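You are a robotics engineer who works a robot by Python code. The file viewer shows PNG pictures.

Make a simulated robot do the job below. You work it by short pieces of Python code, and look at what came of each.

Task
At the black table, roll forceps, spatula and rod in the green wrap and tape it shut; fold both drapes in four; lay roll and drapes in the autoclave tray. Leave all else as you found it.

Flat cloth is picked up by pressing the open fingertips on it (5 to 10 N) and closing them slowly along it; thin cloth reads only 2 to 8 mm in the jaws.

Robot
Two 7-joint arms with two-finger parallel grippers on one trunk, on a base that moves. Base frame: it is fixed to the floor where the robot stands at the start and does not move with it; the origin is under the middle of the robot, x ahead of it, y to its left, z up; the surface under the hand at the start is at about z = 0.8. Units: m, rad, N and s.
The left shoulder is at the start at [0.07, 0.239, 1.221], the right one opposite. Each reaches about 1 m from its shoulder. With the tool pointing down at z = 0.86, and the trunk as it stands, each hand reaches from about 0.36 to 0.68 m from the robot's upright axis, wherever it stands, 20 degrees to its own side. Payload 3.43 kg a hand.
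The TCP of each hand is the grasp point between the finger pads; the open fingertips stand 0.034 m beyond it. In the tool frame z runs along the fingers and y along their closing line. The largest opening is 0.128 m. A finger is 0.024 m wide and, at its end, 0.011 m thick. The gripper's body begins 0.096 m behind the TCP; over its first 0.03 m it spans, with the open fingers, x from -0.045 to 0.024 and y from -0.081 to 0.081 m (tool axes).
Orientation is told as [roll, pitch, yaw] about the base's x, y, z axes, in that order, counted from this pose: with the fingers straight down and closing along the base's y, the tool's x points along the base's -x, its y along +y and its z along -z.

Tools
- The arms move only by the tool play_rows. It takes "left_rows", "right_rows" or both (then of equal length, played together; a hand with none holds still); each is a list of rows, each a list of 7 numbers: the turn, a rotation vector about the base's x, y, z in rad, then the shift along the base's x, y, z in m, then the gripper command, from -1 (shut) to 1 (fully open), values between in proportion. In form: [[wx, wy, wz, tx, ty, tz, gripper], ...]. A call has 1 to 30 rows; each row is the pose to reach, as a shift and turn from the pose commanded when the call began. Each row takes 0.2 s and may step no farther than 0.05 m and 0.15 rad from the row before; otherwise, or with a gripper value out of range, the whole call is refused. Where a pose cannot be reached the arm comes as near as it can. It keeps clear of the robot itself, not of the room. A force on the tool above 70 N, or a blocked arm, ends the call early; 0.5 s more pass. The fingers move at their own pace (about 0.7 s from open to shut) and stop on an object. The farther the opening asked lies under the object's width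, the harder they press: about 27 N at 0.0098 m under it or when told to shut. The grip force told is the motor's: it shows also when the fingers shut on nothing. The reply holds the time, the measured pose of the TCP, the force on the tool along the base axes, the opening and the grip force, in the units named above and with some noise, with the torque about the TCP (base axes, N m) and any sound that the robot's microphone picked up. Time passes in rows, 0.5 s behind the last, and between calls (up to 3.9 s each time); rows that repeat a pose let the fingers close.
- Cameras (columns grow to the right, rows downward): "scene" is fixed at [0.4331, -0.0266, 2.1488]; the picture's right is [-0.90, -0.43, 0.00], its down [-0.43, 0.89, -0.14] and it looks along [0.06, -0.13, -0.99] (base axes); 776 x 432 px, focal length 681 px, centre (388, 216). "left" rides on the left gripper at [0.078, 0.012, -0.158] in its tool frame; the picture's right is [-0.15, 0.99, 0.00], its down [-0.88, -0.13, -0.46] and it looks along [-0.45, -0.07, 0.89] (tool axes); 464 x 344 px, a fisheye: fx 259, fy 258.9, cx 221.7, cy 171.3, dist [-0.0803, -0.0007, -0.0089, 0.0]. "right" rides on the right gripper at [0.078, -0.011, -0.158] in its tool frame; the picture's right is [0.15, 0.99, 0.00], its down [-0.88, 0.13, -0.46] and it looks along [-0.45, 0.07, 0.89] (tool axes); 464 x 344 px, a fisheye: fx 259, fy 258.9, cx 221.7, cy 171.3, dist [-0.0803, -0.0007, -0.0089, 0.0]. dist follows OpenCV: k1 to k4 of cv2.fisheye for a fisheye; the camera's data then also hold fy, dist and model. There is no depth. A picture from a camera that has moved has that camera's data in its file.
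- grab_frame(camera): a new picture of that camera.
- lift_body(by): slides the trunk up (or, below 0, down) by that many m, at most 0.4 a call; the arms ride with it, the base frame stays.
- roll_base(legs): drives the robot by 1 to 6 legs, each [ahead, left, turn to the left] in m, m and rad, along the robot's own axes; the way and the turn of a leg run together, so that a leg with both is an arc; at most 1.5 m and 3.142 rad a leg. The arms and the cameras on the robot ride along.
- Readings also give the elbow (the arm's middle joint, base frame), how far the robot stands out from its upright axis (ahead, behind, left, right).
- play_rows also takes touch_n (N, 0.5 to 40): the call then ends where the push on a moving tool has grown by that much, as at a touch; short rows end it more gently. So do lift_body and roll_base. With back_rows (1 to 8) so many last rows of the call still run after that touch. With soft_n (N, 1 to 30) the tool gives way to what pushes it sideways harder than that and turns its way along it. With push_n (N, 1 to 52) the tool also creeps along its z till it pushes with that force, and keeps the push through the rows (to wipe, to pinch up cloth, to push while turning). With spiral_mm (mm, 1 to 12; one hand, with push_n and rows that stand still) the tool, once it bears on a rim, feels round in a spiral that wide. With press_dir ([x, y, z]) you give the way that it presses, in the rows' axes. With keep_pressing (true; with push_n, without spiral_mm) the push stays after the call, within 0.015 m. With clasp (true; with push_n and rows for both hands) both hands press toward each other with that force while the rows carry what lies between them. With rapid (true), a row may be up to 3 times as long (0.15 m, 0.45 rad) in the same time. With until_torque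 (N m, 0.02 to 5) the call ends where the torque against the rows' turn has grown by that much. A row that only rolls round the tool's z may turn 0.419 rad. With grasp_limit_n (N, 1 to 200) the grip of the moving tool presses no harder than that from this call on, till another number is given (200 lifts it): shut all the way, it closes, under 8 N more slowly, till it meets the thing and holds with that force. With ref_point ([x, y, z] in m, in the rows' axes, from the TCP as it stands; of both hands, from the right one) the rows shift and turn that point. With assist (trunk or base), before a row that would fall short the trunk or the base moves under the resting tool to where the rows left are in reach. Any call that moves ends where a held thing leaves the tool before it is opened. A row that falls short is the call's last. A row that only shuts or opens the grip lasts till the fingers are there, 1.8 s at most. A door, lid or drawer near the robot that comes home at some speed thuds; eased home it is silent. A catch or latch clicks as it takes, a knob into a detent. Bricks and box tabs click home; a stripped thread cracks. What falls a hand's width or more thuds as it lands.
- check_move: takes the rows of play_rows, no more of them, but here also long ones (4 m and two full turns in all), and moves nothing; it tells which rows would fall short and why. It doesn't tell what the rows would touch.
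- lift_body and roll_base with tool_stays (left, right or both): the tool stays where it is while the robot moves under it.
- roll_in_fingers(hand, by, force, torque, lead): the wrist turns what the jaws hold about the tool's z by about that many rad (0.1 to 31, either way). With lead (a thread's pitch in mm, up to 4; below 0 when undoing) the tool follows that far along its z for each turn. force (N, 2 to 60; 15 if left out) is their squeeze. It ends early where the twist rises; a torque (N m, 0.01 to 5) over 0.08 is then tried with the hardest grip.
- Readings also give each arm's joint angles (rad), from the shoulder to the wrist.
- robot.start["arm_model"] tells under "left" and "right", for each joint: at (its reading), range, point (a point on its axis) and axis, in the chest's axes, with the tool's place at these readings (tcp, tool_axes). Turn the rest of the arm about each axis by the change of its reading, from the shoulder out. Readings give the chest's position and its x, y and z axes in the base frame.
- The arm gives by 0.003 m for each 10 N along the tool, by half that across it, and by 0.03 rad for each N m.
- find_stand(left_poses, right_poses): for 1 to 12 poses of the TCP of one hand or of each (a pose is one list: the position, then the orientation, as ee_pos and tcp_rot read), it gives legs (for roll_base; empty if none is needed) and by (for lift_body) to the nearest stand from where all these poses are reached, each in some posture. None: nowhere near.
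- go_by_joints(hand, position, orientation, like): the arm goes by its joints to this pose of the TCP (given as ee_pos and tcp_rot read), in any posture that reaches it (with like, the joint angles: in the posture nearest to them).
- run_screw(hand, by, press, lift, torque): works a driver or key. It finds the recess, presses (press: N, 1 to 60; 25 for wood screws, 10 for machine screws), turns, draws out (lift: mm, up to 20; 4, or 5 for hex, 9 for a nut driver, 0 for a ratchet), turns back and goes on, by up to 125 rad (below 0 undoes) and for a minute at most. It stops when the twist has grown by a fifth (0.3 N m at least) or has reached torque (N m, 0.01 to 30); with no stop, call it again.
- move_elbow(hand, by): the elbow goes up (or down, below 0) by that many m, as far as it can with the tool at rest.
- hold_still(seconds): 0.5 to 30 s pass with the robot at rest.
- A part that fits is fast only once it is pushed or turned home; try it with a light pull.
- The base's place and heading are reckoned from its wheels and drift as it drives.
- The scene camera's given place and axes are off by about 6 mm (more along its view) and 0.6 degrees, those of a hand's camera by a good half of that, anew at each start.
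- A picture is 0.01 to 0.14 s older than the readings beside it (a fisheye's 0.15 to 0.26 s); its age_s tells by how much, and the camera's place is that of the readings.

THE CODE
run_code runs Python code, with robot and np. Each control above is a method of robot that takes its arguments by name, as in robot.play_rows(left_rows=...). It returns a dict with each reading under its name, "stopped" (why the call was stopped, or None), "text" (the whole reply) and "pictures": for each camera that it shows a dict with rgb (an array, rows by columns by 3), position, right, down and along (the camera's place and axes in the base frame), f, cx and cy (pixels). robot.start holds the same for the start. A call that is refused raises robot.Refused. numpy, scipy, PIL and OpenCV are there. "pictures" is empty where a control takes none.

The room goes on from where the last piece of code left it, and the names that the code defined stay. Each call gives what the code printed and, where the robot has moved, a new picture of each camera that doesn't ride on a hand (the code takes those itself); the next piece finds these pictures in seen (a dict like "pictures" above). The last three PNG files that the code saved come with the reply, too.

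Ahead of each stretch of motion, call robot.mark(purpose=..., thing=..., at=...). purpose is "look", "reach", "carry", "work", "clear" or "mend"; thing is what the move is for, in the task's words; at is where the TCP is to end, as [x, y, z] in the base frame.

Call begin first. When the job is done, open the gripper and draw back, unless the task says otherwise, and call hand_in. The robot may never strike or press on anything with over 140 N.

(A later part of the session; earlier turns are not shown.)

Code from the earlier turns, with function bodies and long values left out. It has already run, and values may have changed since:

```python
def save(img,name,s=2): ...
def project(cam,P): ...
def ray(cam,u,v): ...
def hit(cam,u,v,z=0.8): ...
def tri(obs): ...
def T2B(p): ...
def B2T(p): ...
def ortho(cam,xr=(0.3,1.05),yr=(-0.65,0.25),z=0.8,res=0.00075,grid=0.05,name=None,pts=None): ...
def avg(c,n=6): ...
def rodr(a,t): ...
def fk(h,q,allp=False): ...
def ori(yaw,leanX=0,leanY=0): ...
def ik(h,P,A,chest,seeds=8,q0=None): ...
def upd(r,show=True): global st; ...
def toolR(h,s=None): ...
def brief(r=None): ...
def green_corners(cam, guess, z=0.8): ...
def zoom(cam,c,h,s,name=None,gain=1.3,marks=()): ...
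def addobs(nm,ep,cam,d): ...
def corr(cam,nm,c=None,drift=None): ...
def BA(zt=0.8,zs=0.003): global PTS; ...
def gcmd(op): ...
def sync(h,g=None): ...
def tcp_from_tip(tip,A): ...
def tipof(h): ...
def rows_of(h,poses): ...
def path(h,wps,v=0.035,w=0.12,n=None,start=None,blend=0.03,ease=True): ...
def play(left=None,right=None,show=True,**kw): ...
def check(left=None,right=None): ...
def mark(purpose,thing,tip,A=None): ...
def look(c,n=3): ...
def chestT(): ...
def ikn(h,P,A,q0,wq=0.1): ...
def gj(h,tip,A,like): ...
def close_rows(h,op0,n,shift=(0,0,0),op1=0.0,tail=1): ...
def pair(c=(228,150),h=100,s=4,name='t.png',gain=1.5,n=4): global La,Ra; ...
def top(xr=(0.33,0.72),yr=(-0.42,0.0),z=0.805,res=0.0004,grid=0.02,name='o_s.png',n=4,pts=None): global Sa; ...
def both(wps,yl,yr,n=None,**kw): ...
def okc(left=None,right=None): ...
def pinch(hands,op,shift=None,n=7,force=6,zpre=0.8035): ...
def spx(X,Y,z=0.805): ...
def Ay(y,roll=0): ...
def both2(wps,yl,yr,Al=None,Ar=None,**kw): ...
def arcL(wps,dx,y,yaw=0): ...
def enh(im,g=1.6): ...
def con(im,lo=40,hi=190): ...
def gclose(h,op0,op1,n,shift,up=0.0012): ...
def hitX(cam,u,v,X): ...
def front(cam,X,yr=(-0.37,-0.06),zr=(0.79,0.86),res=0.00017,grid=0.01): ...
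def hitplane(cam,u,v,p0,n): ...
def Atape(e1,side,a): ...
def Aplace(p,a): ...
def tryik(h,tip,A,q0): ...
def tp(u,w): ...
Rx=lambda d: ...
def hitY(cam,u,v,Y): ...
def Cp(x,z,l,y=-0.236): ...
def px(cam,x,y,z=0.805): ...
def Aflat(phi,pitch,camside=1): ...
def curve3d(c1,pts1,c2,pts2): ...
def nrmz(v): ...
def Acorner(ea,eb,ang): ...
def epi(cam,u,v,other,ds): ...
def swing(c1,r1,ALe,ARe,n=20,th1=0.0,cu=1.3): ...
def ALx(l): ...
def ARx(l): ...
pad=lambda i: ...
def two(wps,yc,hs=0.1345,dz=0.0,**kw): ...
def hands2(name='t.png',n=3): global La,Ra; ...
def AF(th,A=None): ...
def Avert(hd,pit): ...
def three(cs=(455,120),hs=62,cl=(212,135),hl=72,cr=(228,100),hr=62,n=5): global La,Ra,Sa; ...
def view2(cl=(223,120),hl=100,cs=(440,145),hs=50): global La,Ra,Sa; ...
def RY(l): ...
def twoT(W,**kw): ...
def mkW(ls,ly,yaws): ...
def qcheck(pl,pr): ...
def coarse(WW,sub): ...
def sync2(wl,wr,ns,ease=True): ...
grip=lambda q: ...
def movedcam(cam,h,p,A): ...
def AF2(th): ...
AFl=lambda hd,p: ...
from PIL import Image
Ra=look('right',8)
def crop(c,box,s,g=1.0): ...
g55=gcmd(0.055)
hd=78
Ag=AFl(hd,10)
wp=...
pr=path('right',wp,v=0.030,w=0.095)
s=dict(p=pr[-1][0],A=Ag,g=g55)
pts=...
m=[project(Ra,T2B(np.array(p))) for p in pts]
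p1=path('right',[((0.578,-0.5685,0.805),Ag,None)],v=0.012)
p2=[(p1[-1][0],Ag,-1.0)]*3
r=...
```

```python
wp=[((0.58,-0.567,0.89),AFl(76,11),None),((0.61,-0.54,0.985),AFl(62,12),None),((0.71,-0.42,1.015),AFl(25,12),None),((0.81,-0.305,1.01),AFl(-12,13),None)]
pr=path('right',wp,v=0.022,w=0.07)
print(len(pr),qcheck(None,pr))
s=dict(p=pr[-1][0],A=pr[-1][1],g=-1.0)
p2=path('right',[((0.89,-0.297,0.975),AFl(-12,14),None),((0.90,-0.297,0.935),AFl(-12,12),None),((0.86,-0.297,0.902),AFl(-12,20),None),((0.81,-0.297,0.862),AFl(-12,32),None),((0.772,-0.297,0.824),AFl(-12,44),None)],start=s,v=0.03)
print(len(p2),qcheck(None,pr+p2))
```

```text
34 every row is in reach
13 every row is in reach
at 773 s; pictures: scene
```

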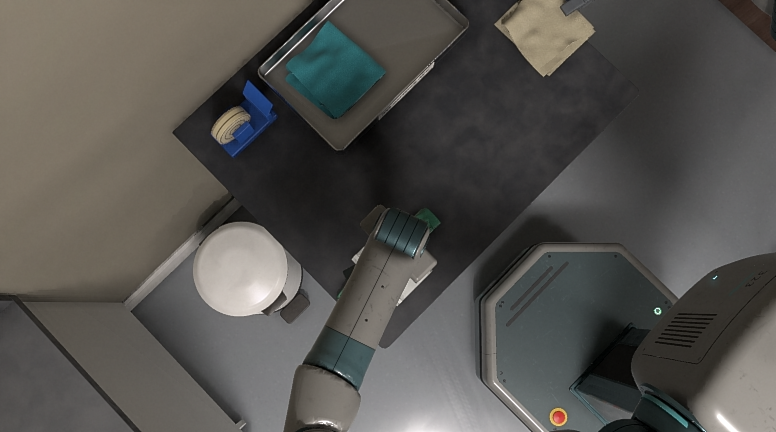

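```python
wp=[((0.58,-0.567,0.89),AFl(76,11),None),((0.61,-0.54,0.985),AFl(62,12),None),((0.70,-0.42,1.012),AFl(25,12),None),((0.79,-0.30,1.005),AFl(-12,13),None)]
pr=path('right',wp,v=0.025,w=0.08)
print(len(pr),qcheck(None,pr))
mark('carry','beige drape',(0.772,-0.297,0.824),AFl(-12,44))
r=play(right=pr)
hands2()
```

```text
30 every row is in reach
L T [0.4604 0.0409 0.9636] z [-0. -0. -1.] x [ 0.  1. -0.] F [ 0.2 -0.3  0.5] op 0.0312 g 0.1 q [ 1.93  0.78 -2.15  2.11  1.64 -1.17 -0.34] elb [0.32 0.32 1.33]
R T [ 0.7576 -0.2928  1.0124] z [ 0.95 -0.2  -0.23] x [-0.2  -0.98  0.01] F [-0.7 -0.9 -2. ] op 0.0049 g 26.8 q [ 1.05  0.34 -1.27  1.65 -0.24 -1.46 -0.18] elb [ 0.38 -0.55  1.04]
t 779.6 chest [-0.049 -0.201  1.233]
at 780 s; pictures: scene, t.png
```

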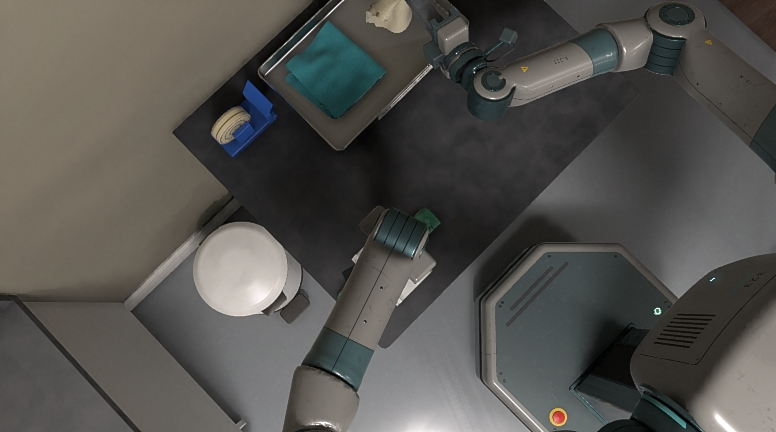

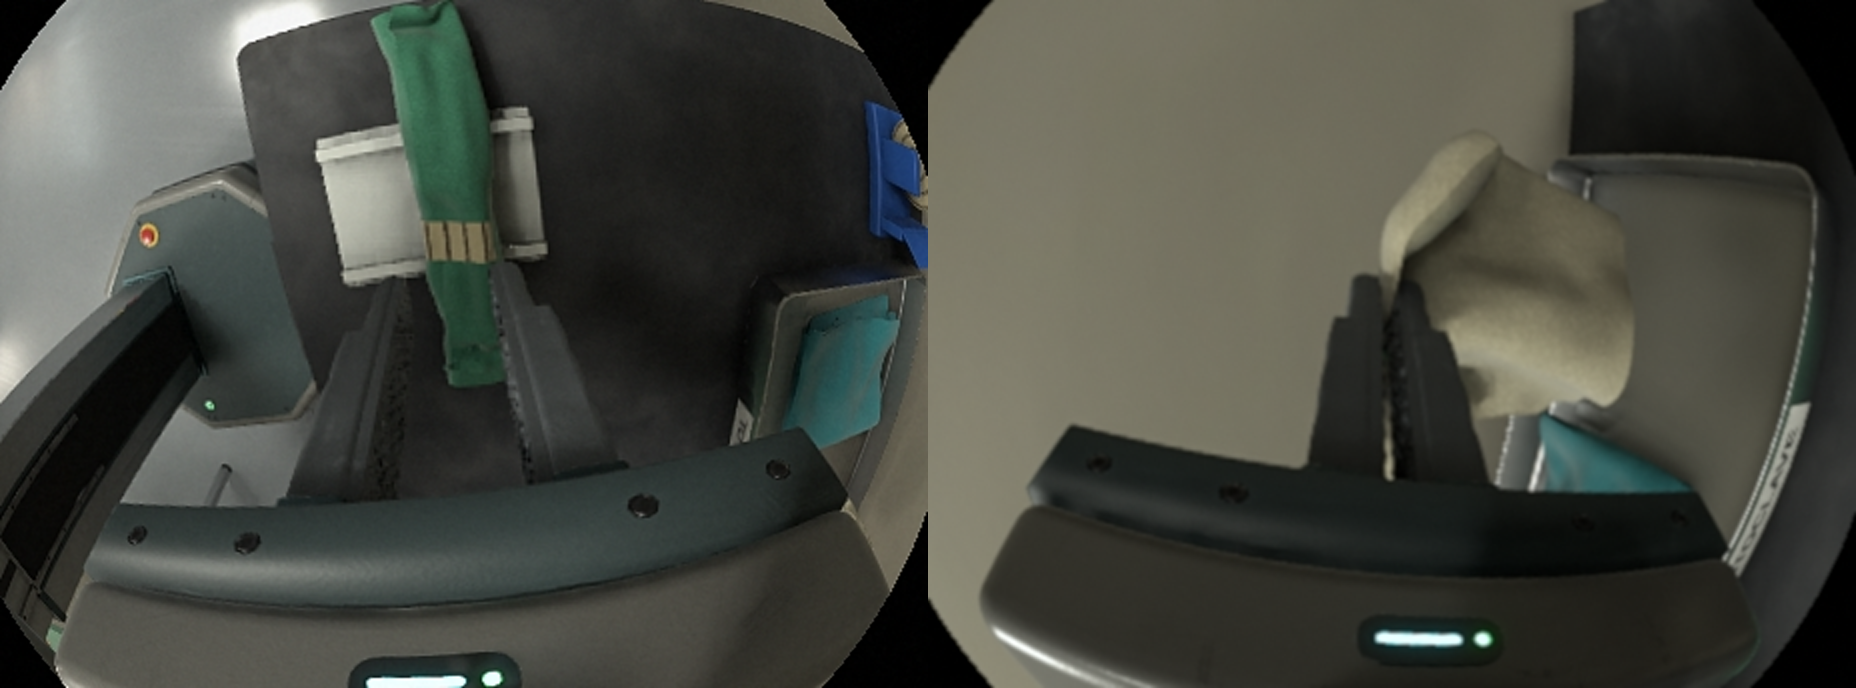

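```python
Sa=look('scene',6)
a=zoom(Sa,(390,30),45,10)
b=zoom(Ra,(290,140),90,5)
Image.fromarray(np.hstack([a,b])).save('z.png')
t=tipof('right');print(t)
for uv in [(347,112),(353,160),(345,200),(290,75),(275,205)]:
    d=B2T(ray(Ra,*uv));p=B2T(np.asarray(Ra['position']))
    print(uv,[ (p+d*s).round(3).tolist()+[round(float(np.linalg.norm(p+d*s-t)),3)] for s in (0.22,0.25,0.28)])
```

```text
[ 0.7900536  -0.29962997  1.00468893]
(347, 112) [[0.755, -0.348, 0.916, 0.107], [0.777, -0.349, 0.895, 0.121], [0.799, -0.35, 0.875, 0.139]]
(353, 160) [[0.745, -0.309, 0.908, 0.107], [0.766, -0.305, 0.887, 0.12], [0.786, -0.301, 0.866, 0.139]]
(345, 200) [[0.739, -0.276, 0.913, 0.108], [0.759, -0.267, 0.892, 0.121], [0.779, -0.259, 0.871, 0.14]]
(290, 75) [[0.784, -0.37, 0.959, 0.084], [0.81, -0.374, 0.945, 0.098], [0.836, -0.378, 0.93, 0.117]]
(275, 205) [[0.771, -0.26, 0.962, 0.061], [0.795, -0.249, 0.948, 0.076], [0.82, -0.238, 0.935, 0.098]]
at 780 s; pictures: z.png
```

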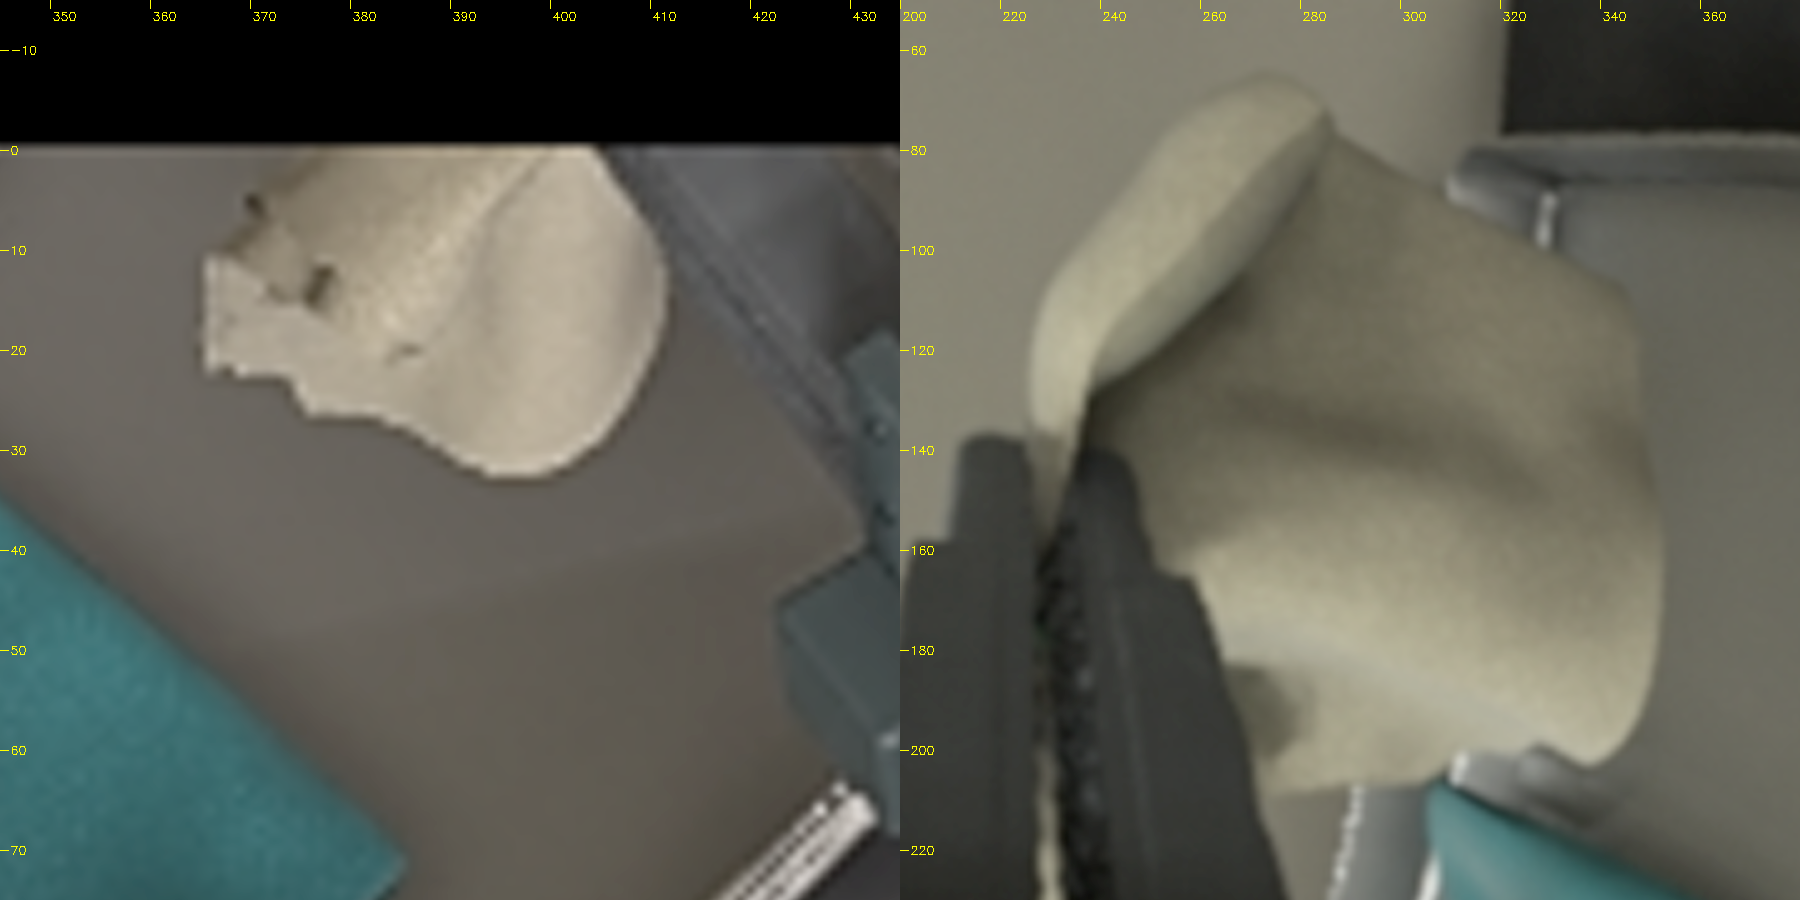

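```python
for uv in [(365,11),(365,22),(377,0),(376,26),(397,32),(411,13)]:
    print(uv,[B2T(hit(Sa,*uv,z)).round(3).tolist() for z in (0.87,0.90,0.94,0.98)])
```

```text
(365, 11) [[0.844, -0.256, 0.87], [0.833, -0.247, 0.9], [0.82, -0.235, 0.94], [0.806, -0.223, 0.98]]
(365, 22) [[0.827, -0.24, 0.87], [0.817, -0.231, 0.9], [0.804, -0.22, 0.94], [0.791, -0.209, 0.98]]
(377, 0) [[0.843, -0.289, 0.87], [0.833, -0.279, 0.9], [0.82, -0.266, 0.94], [0.806, -0.253, 0.98]]
(376, 26) [[0.806, -0.25, 0.87], [0.797, -0.241, 0.9], [0.784, -0.229, 0.94], [0.772, -0.218, 0.98]]
(397, 32) [[0.768, -0.271, 0.87], [0.76, -0.261, 0.9], [0.749, -0.249, 0.94], [0.738, -0.237, 0.98]]
(411, 13) [[0.777, -0.318, 0.87], [0.768, -0.308, 0.9], [0.757, -0.294, 0.94], [0.745, -0.28, 0.98]]
at 780 s; pictures: none, as the robot has not moved
```

```python
Y=-0.298
wp=[((0.885,Y,0.977),AFl(-12,14),None),((0.90,Y,0.938),AFl(-12,12),None),((0.856,Y,0.903),AFl(-12,20),None),((0.809,Y,0.863),AFl(-12,32),None),((0.772,Y,0.831),AFl(-12,44),None)]
pr=path('right',wp,v=0.013,w=0.05,blend=0.012)
print(len(pr),qcheck(None,pr))
r=play(right=pr)
top((0.6,1.0),(-0.45,0.05),z=0.81,res=0.0004); hands2()
```

```text
31 every row is in reach
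L T [0.4604 0.0409 0.9636] z [-0. -0. -1.] x [ 0.  1. -0.] F [ 0.5 -0.7  0.3] op 0.0312 g 0.1 q [ 1.93  0.78 -2.15  2.11  1.64 -1.17 -0.34] elb [0.32 0.32 1.33]
R T [ 0.7477 -0.2929  0.8543] z [ 0.7  -0.15 -0.7 ] x [-0.2  -0.98  0.01] F [-0.3 -0.  -0.8] op 0.0046 g 26.9 q [ 0.98  0.28 -1.19  1.42  0.22 -1.38 -0.32] elb [ 0.38 -0.53  1.01]
t 786.8 chest [-0.049 -0.201  1.233]
at 787 s; pictures: scene, o_s.png, t.png
```

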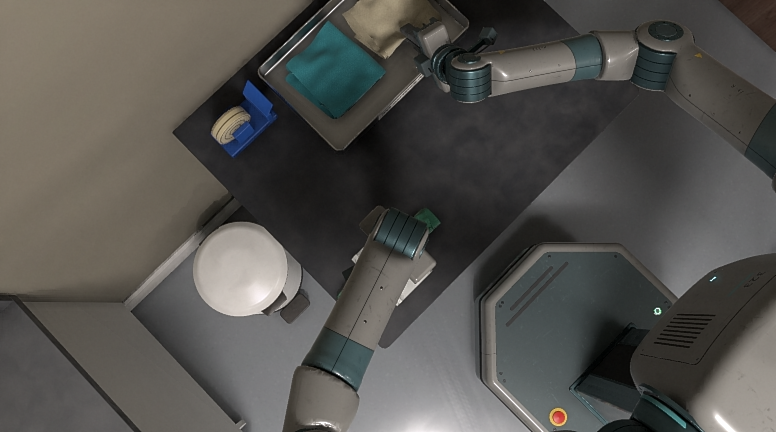

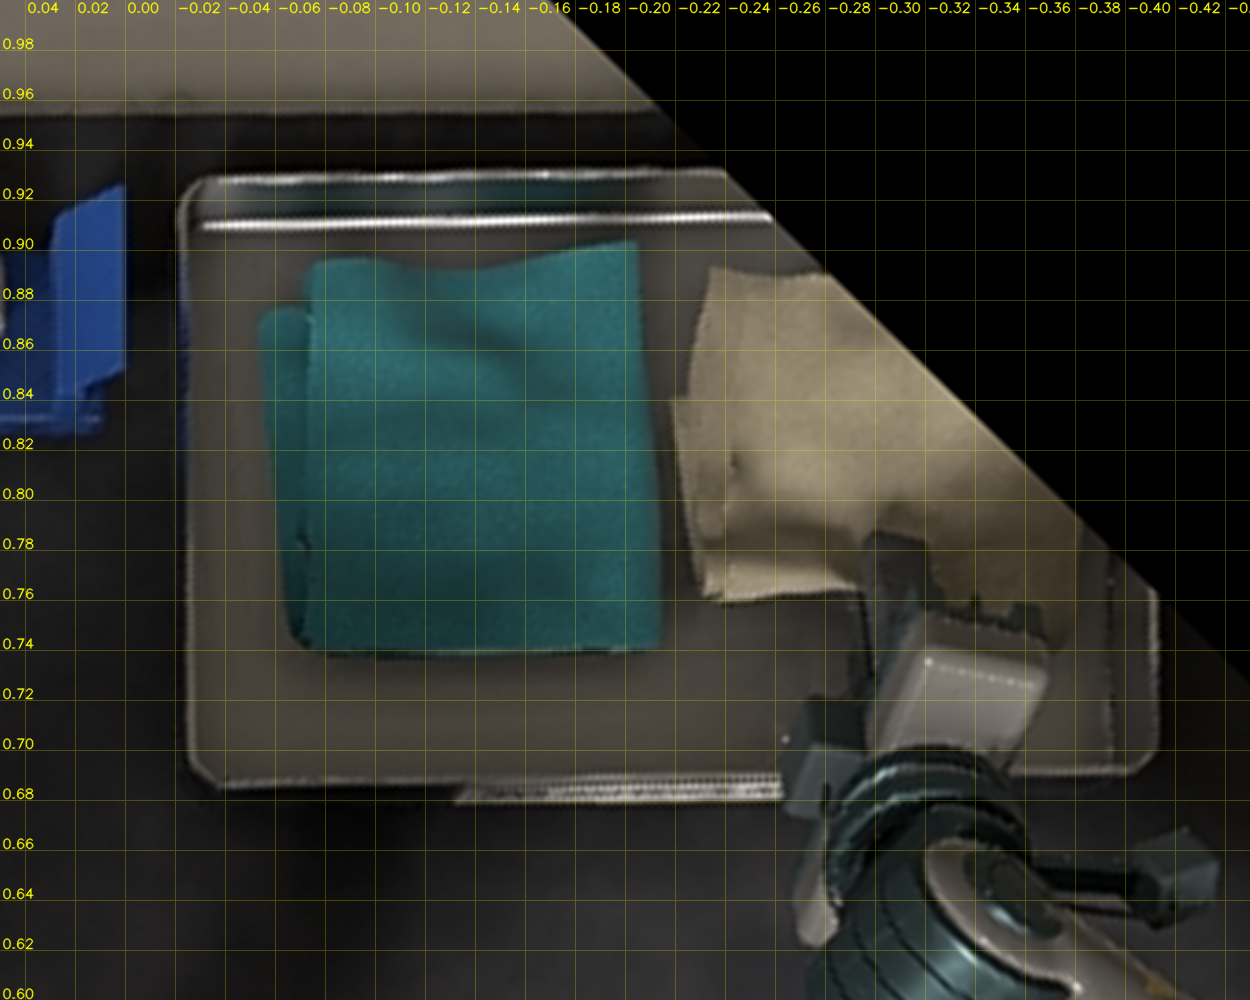

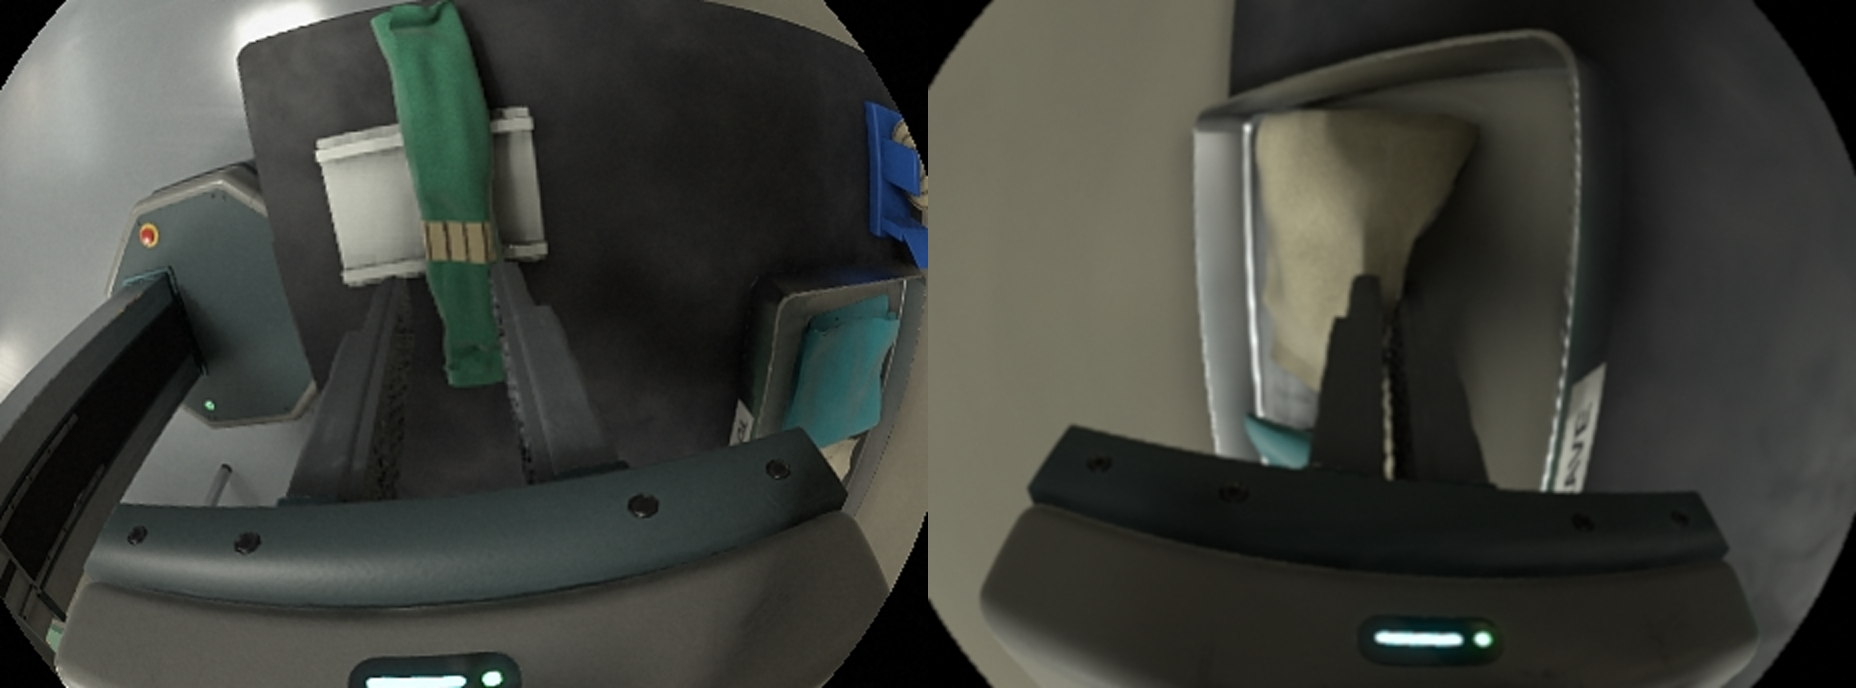

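```python
Sa=look('scene',10);Ra=look('right',8);La=look('left',8)
a=zoom(Sa,(385,30),45,10,gain=1.2)
b=zoom(Ra,(215,135),90,5,gain=1.5)
Image.fromarray(np.hstack([a,b])).save('z.png')
_=zoom(La,(425,225),38,12,'z2.png',gain=1.5)
```

```text
at 787 s; pictures: z.png, z2.png
```

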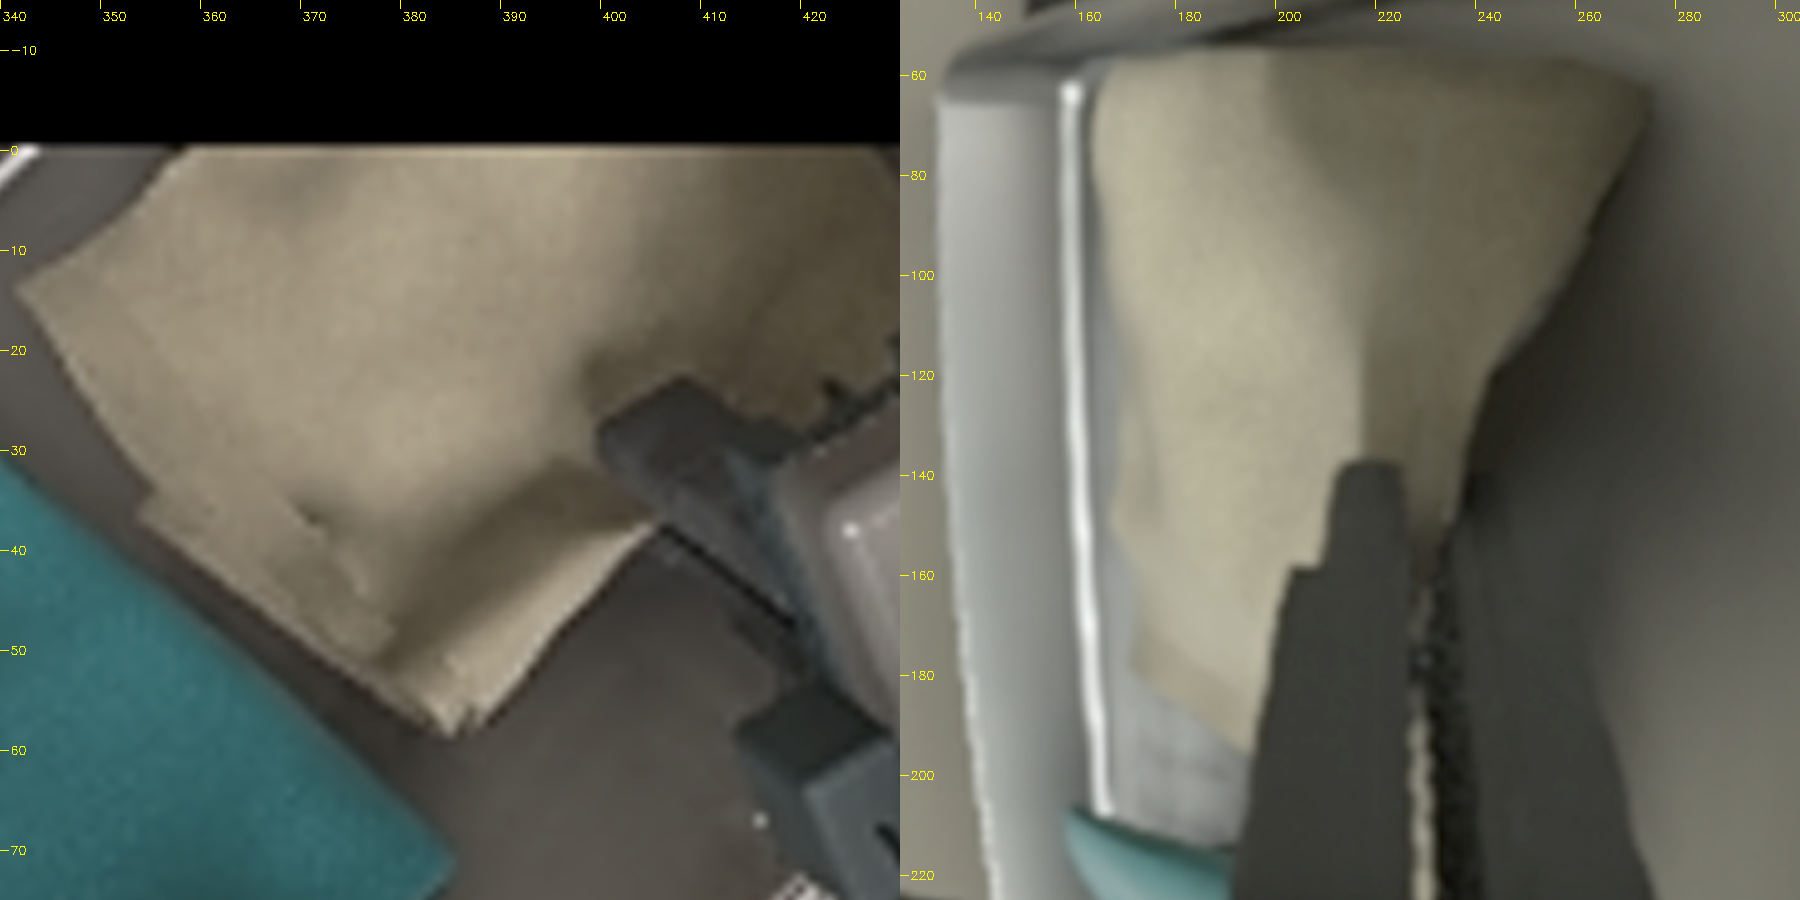

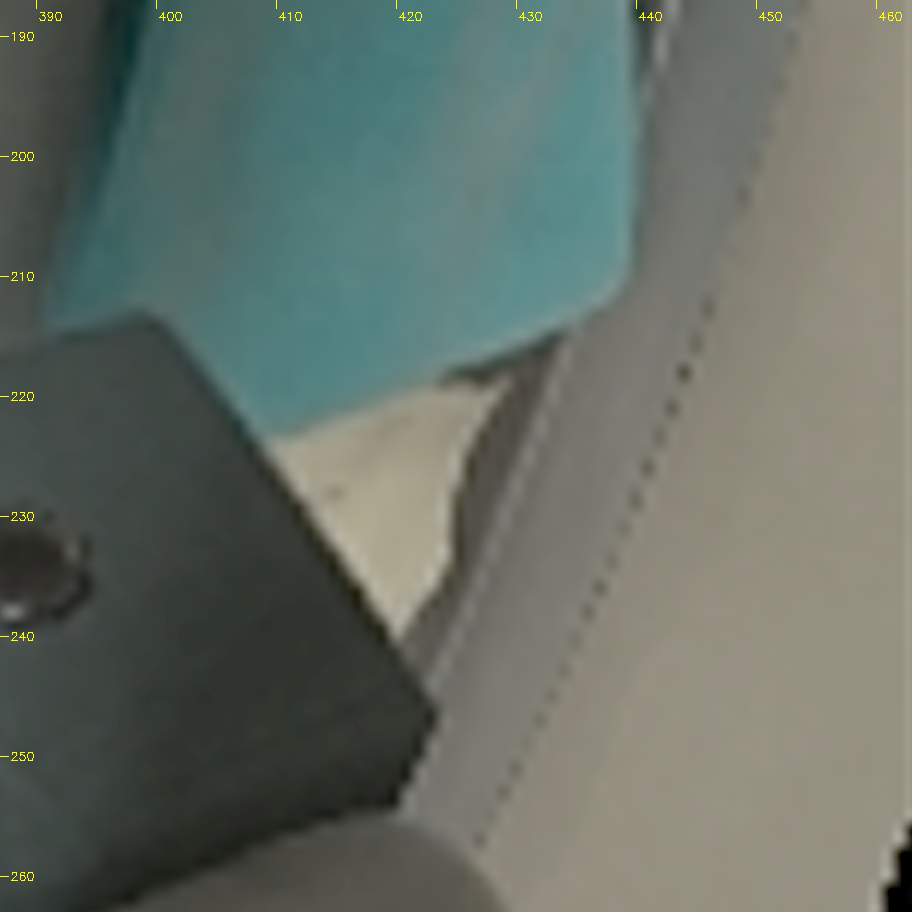

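```python
a=zoom(La,(420,180),45,10,gain=1.4)
b=zoom(Sa,(335,68),56,8,gain=1.5)
Image.fromarray(np.hstack([a[:896],b])).save('z.png')
```

```text
at 787 s; pictures: z.png
```

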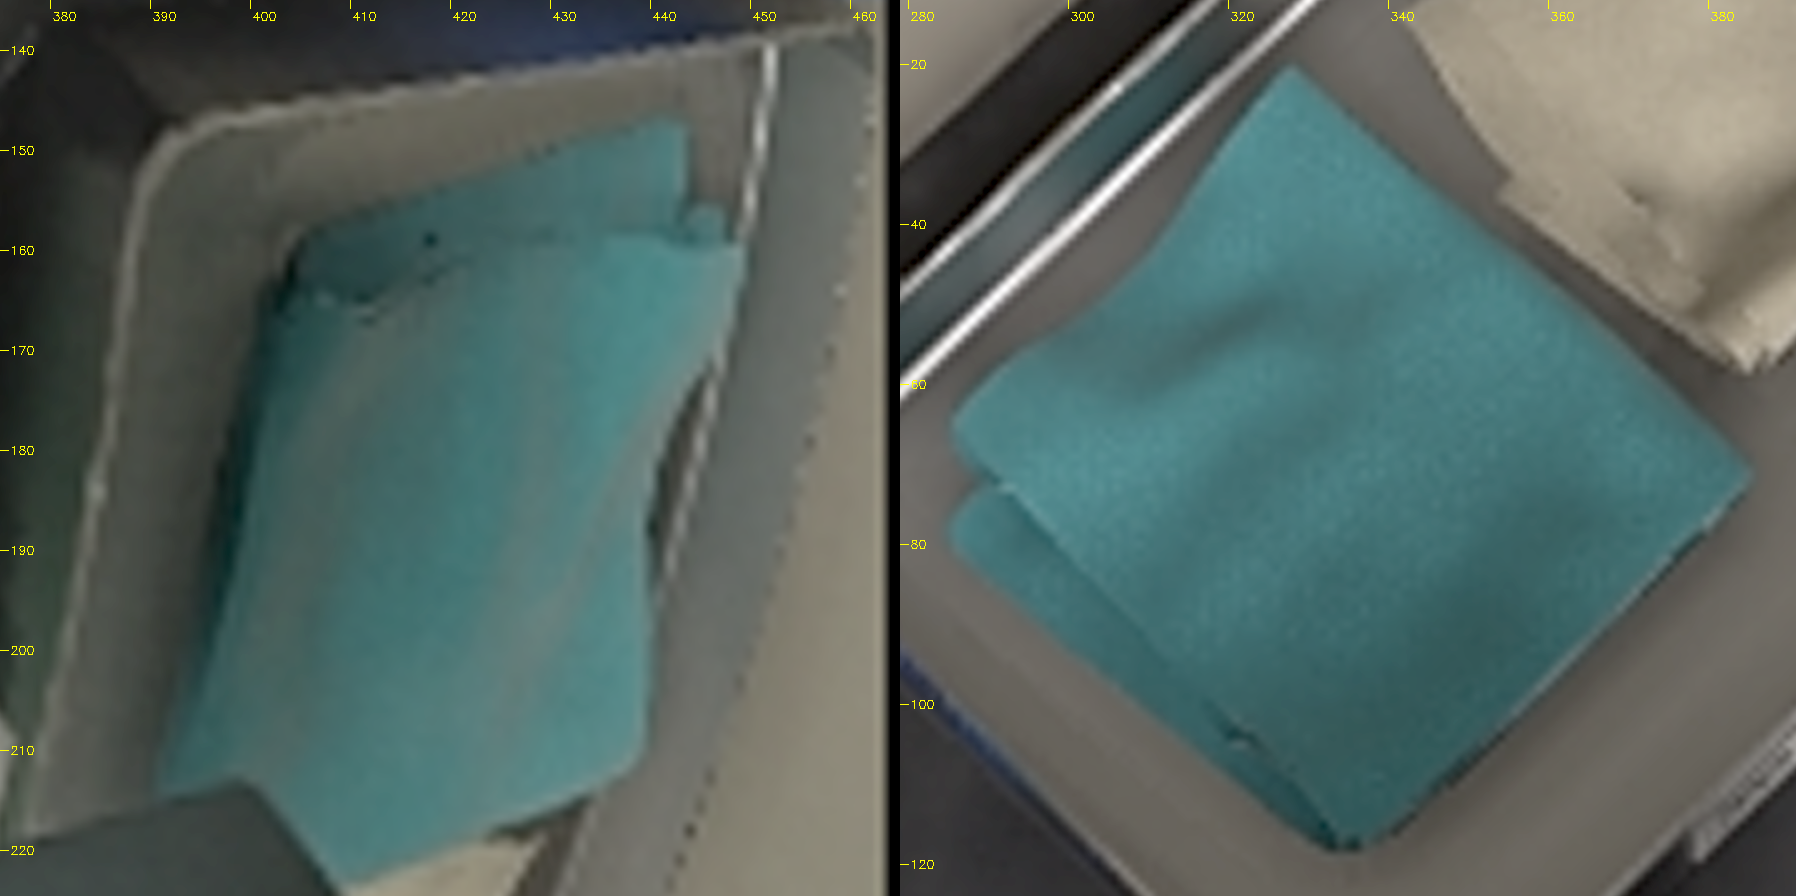

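```python
for nm,l,s in [('teal far right',(439,211.5),(328,20.5)),('teal low left corner',(443.5,147),(285.3,79)),('teal top left',(449,160),(285.5,64.5)),('teal near left',(404,162),(334,118)),('teal near right',(391,213),(385.5,71.5)),('beige far left',(429.5,218.5),(341.5,13.5))]:
    p,e=tri([(La,*l),(Sa,*s)]);print(nm,B2T(p).round(3),e)
p,e=tri([(Ra,171,178),(Sa,341.5,13.5)]);print(B2T(p).round(3),e)
p,e=tri([(Ra,158.5,207),(Sa,328,20.5)]);print(B2T(p).round(3),e)
for uv in [(164,62),(198,55),(240,56),(275,64),(166,100),(168,150)]:
    print(uv,[B2T(hit(Ra,*uv,z)).round(3).tolist() for z in (0.805,0.815,0.825)])
```

```text
teal far right [ 0.897 -0.198  0.829] [array([-0.4,  0.6]), array([-0.9,  0.1])]
teal low left corner [ 0.875 -0.054  0.806] [array([-0.3,  0.8]), array([-0.8,  0.3])]
teal top left [ 0.891 -0.075  0.821] [array([ 0. , -0.1]), array([ 0.1, -0. ])]
teal near left [ 0.745 -0.068  0.81 ] [array([-0.4,  0.6]), array([-0.6,  0.1])]
teal near right [ 0.759 -0.211  0.778] [array([-4.4,  4.4]), array([-6.4, -0.4])]
beige far left [ 0.897 -0.235  0.804] [array([-0.3,  0.4]), array([-0.7,  0. ])]
[ 0.896 -0.236  0.804] [array([-0.2, -0.2]), array([-0. ,  0.2])]
[ 0.897 -0.2    0.826] [array([0., 0.]), array([ 0., -0.])]
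(164, 62) [[0.905, -0.385, 0.805], [0.889, -0.383, 0.815], [0.873, -0.381, 0.825]]
(198, 55) [[0.839, -0.386, 0.805], [0.827, -0.383, 0.815], [0.815, -0.381, 0.825]]
(240, 56) [[0.782, -0.379, 0.805], [0.773, -0.377, 0.815], [0.764, -0.376, 0.825]]
(275, 64) [[0.745, -0.371, 0.805], [0.738, -0.37, 0.815], [0.732, -0.368, 0.825]]
(166, 100) [[0.9, -0.336, 0.805], [0.884, -0.336, 0.815], [0.869, -0.337, 0.825]]
(168, 150) [[0.898, -0.273, 0.805], [0.883, -0.277, 0.815], [0.867, -0.281, 0.825]]
at 787 s; pictures: none, as the robot has not moved
```

```python
print('teal right edge');print(curve3d(La,[(435,213.5),(428,216.3),(421,218.8),(414,221.5),(410,223)],Sa,[(328,20.5),(340,31),(355,43.5),(370,57),(385.5,71.5)]))
print('teal top left edge');print(curve3d(La,[(444,160),(438,158.7),(432,158.7),(426,159.3),(420,161.5),(416,164),(412,167),(406,165)],Sa,[(285.5,64.5),(291,71.5),(298,78),(305,86),(312,94),(319,102),(324,106),(330,113),(334,118)]))
print('teal low left edge');print(curve3d(La,[(440,147.5),(432,149.5),(424,152.3),(416,155),(408,158)],Sa,[(285.3,80),(295,88),(305,96),(315,104.5),(325,113),(332,118)]))
print('teal far edge');print(curve3d(La,[(448.7,165),(446,171),(443,176),(440.5,183),(439.5,190),(440,197),(439.8,205)],Sa,[(285.5,64),(288,59.5),(294,55),(302,51),(308,46),(313,39),(319,30),(326,21)]))
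```

```text
teal right edge
[[ 0.8852 -0.2008  0.8265  0.    ]
 [ 0.8606 -0.2032  0.8238  0.    ]
 [ 0.8381 -0.2058  0.8207  0.    ]
 [ 0.8163 -0.2078  0.819   0.    ]
 [ 0.8037 -0.2085  0.8185  0.    ]]
teal top left edge
[[ 0.8688 -0.0729  0.8205  0.    ]
 [ 0.8587 -0.0752  0.8079  0.    ]
 [ 0.8394 -0.0747  0.8043  0.    ]
 [ 0.8167 -0.073   0.8053  0.    ]
 [ 0.7895 -0.0703  0.8131  0.    ]
 [ 0.7734 -0.0709  0.818   0.    ]
 [ 0.7524 -0.068   0.8291  0.    ]
 [ 0.7444 -0.0682  0.8193  0.    ]]
teal low left edge
[[ 0.8682 -0.0554  0.8009  0.    ]
 [ 0.8413 -0.0587  0.7978  0.    ]
 [ 0.8125 -0.0613  0.7992  0.    ]
 [ 0.7867 -0.0633  0.8005  0.    ]
 [ 0.762  -0.0653  0.8029  0.    ]]
teal far edge
[[ 0.8955 -0.0872  0.8204  0.    ]
 [ 0.8953 -0.1033  0.8157  0.    ]
 [ 0.8931 -0.1172  0.8109  0.1   ]
 [ 0.8921 -0.1349  0.8089  0.1   ]
 [ 0.895  -0.1525  0.8097  0.    ]
 [ 0.8953 -0.1651  0.8183  0.    ]
 [ 0.8966 -0.1819  0.8253  0.    ]]
at 787 s; pictures: none, as the robot has not moved
```

```python
wp=[((0.785,Y,0.875),AFl(-12,32),None),((0.825,Y,0.93),AFl(-12,18),None),((0.885,Y,0.968),AFl(-12,6),None)]
pr=path('right',wp,v=0.016,w=0.06,blend=0.012)
print(len(pr),qcheck(None,pr))
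mark('mend','beige drape',(0.885,Y,0.968),AFl(-12,6))
r=play(right=pr)
hands2();Sa=look('scene',6)
a=zoom(Sa,(350,20),45,10,gain=1.2)
b=zoom(Ra,(290,140),90,5,gain=1.5)
Image.fromarray(np.hstack([a,b])).save('z.png')
```

```text
16 every row is in reach
L T [0.4603 0.041  0.9635] z [-0. -0. -1.] x [ 0.  1. -0.] F [ 0.1 -0.7  0.2] op 0.0312 g 0.0 q [ 1.93  0.78 -2.15  2.11  1.63 -1.17 -0.34] elb [0.32 0.32 1.33]
R T [ 0.8514 -0.2905  0.9711] z [ 0.97 -0.21 -0.11] x [-0.21 -0.98  0.  ] F [-0.6 -0.7 -3. ] op 0.0046 g 27.1 q [ 1.07  0.2  -1.31  1.18 -0.42 -1.14  0.01] elb [ 0.4  -0.49  1.03]
t 790.5 chest [-0.048 -0.201  1.233]
at 791 s; pictures: scene, t.png, z.png
```

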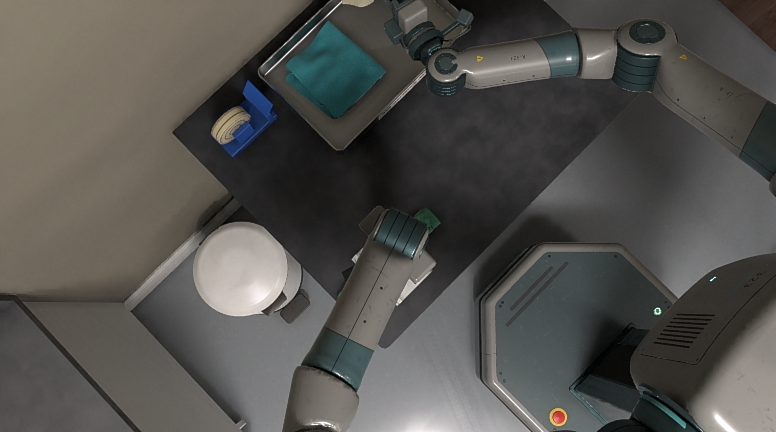

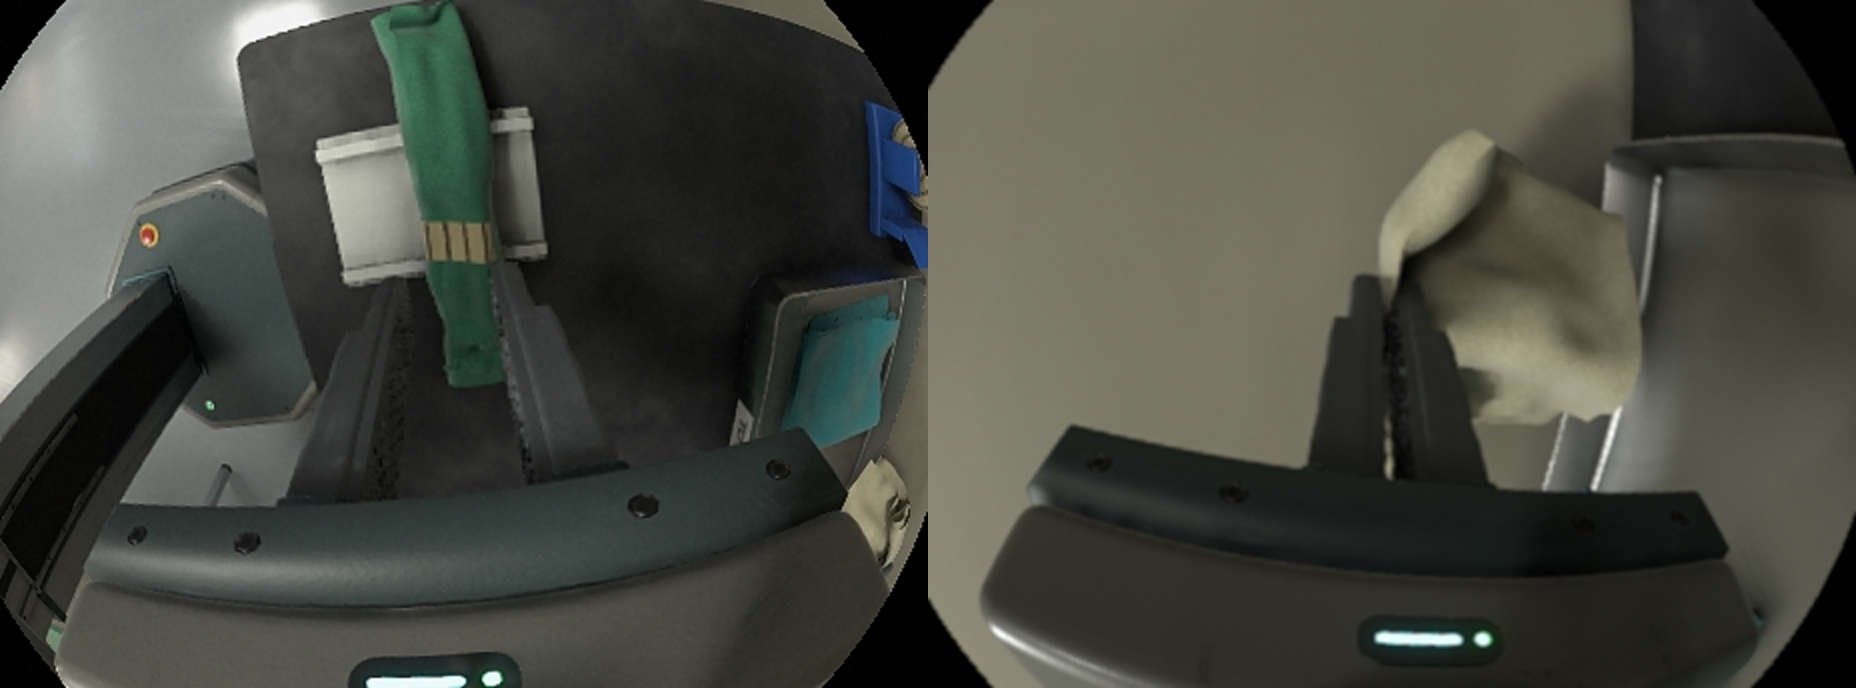

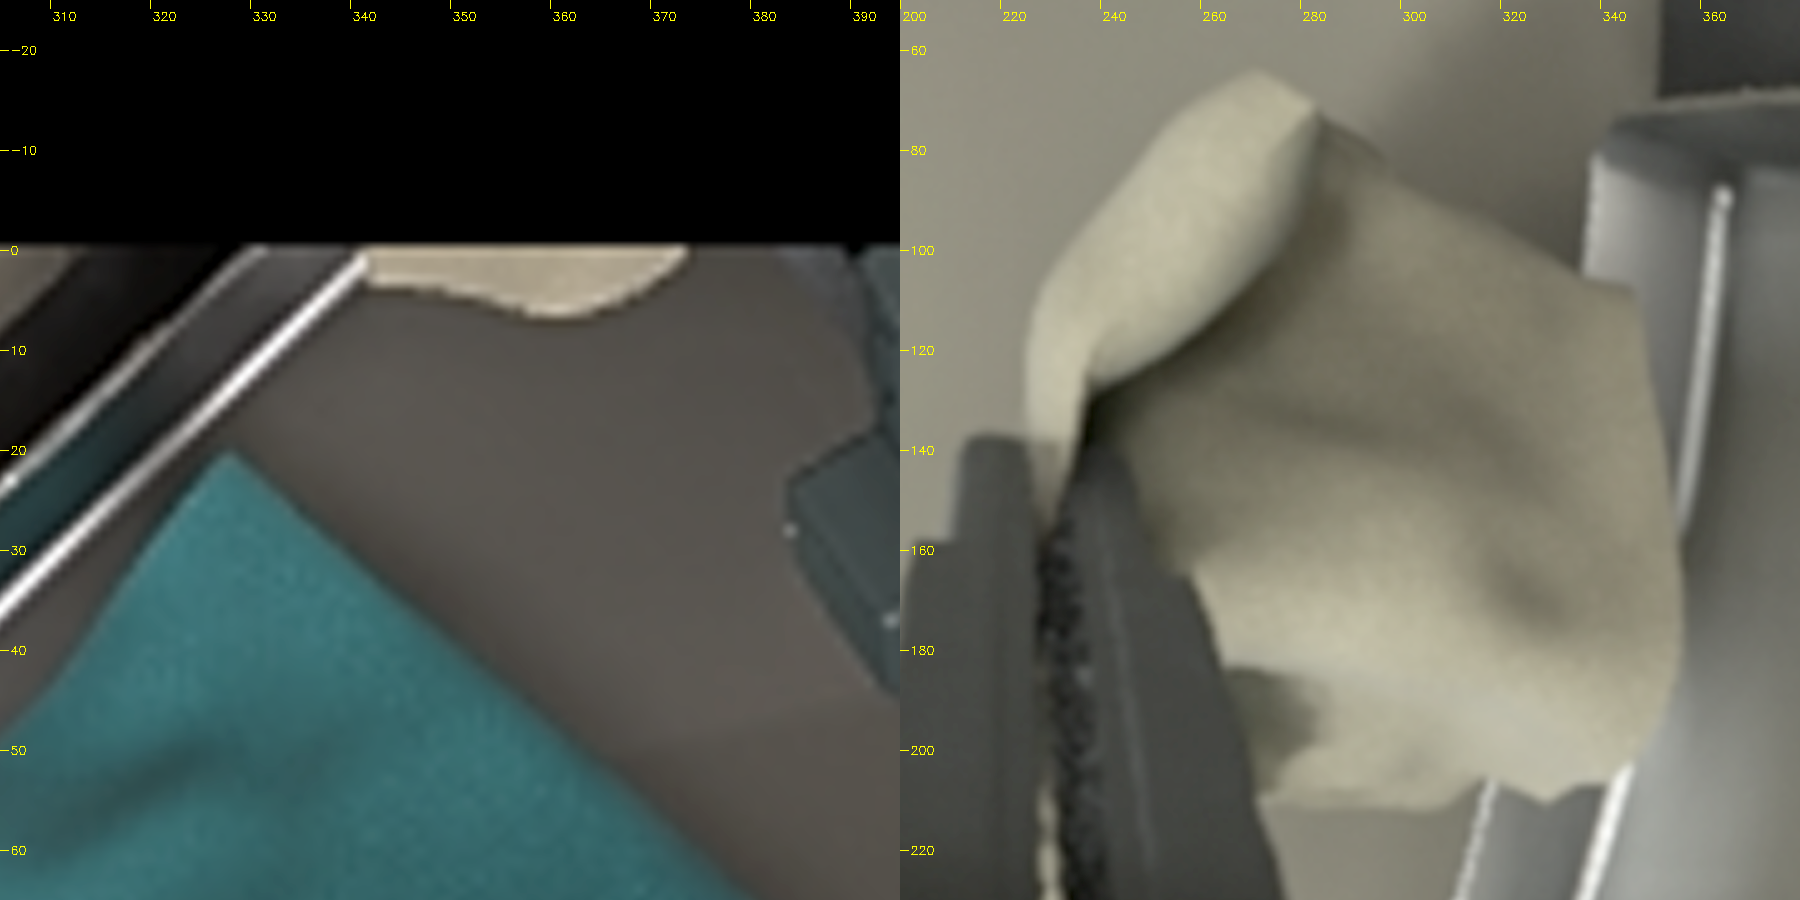

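```python
La=look('left',10)
_=zoom(La,(432,255),32,14,'z.png',gain=1.2)
t=tipof('right');print(t, project(La,T2B(t)))
for p in [(0.885,-0.235,0.968),(0.885,-0.235,0.83),(0.91,-0.235,0.803),(0.93,-0.235,0.84)]: print(p,project(La,T2B(np.array(p))))
```

```text
[ 0.88444148 -0.29766717  0.96737444] [442.54136255 284.06506375]
(0.885, -0.235, 0.968) [454.62886655 265.03034296]
(0.885, -0.235, 0.83) [431.09860309 226.59231341]
(0.91, -0.235, 0.803) [431.9200337  217.24313218]
(0.93, -0.235, 0.84) [443.02211111 224.15034768]
at 791 s; pictures: z.png
```

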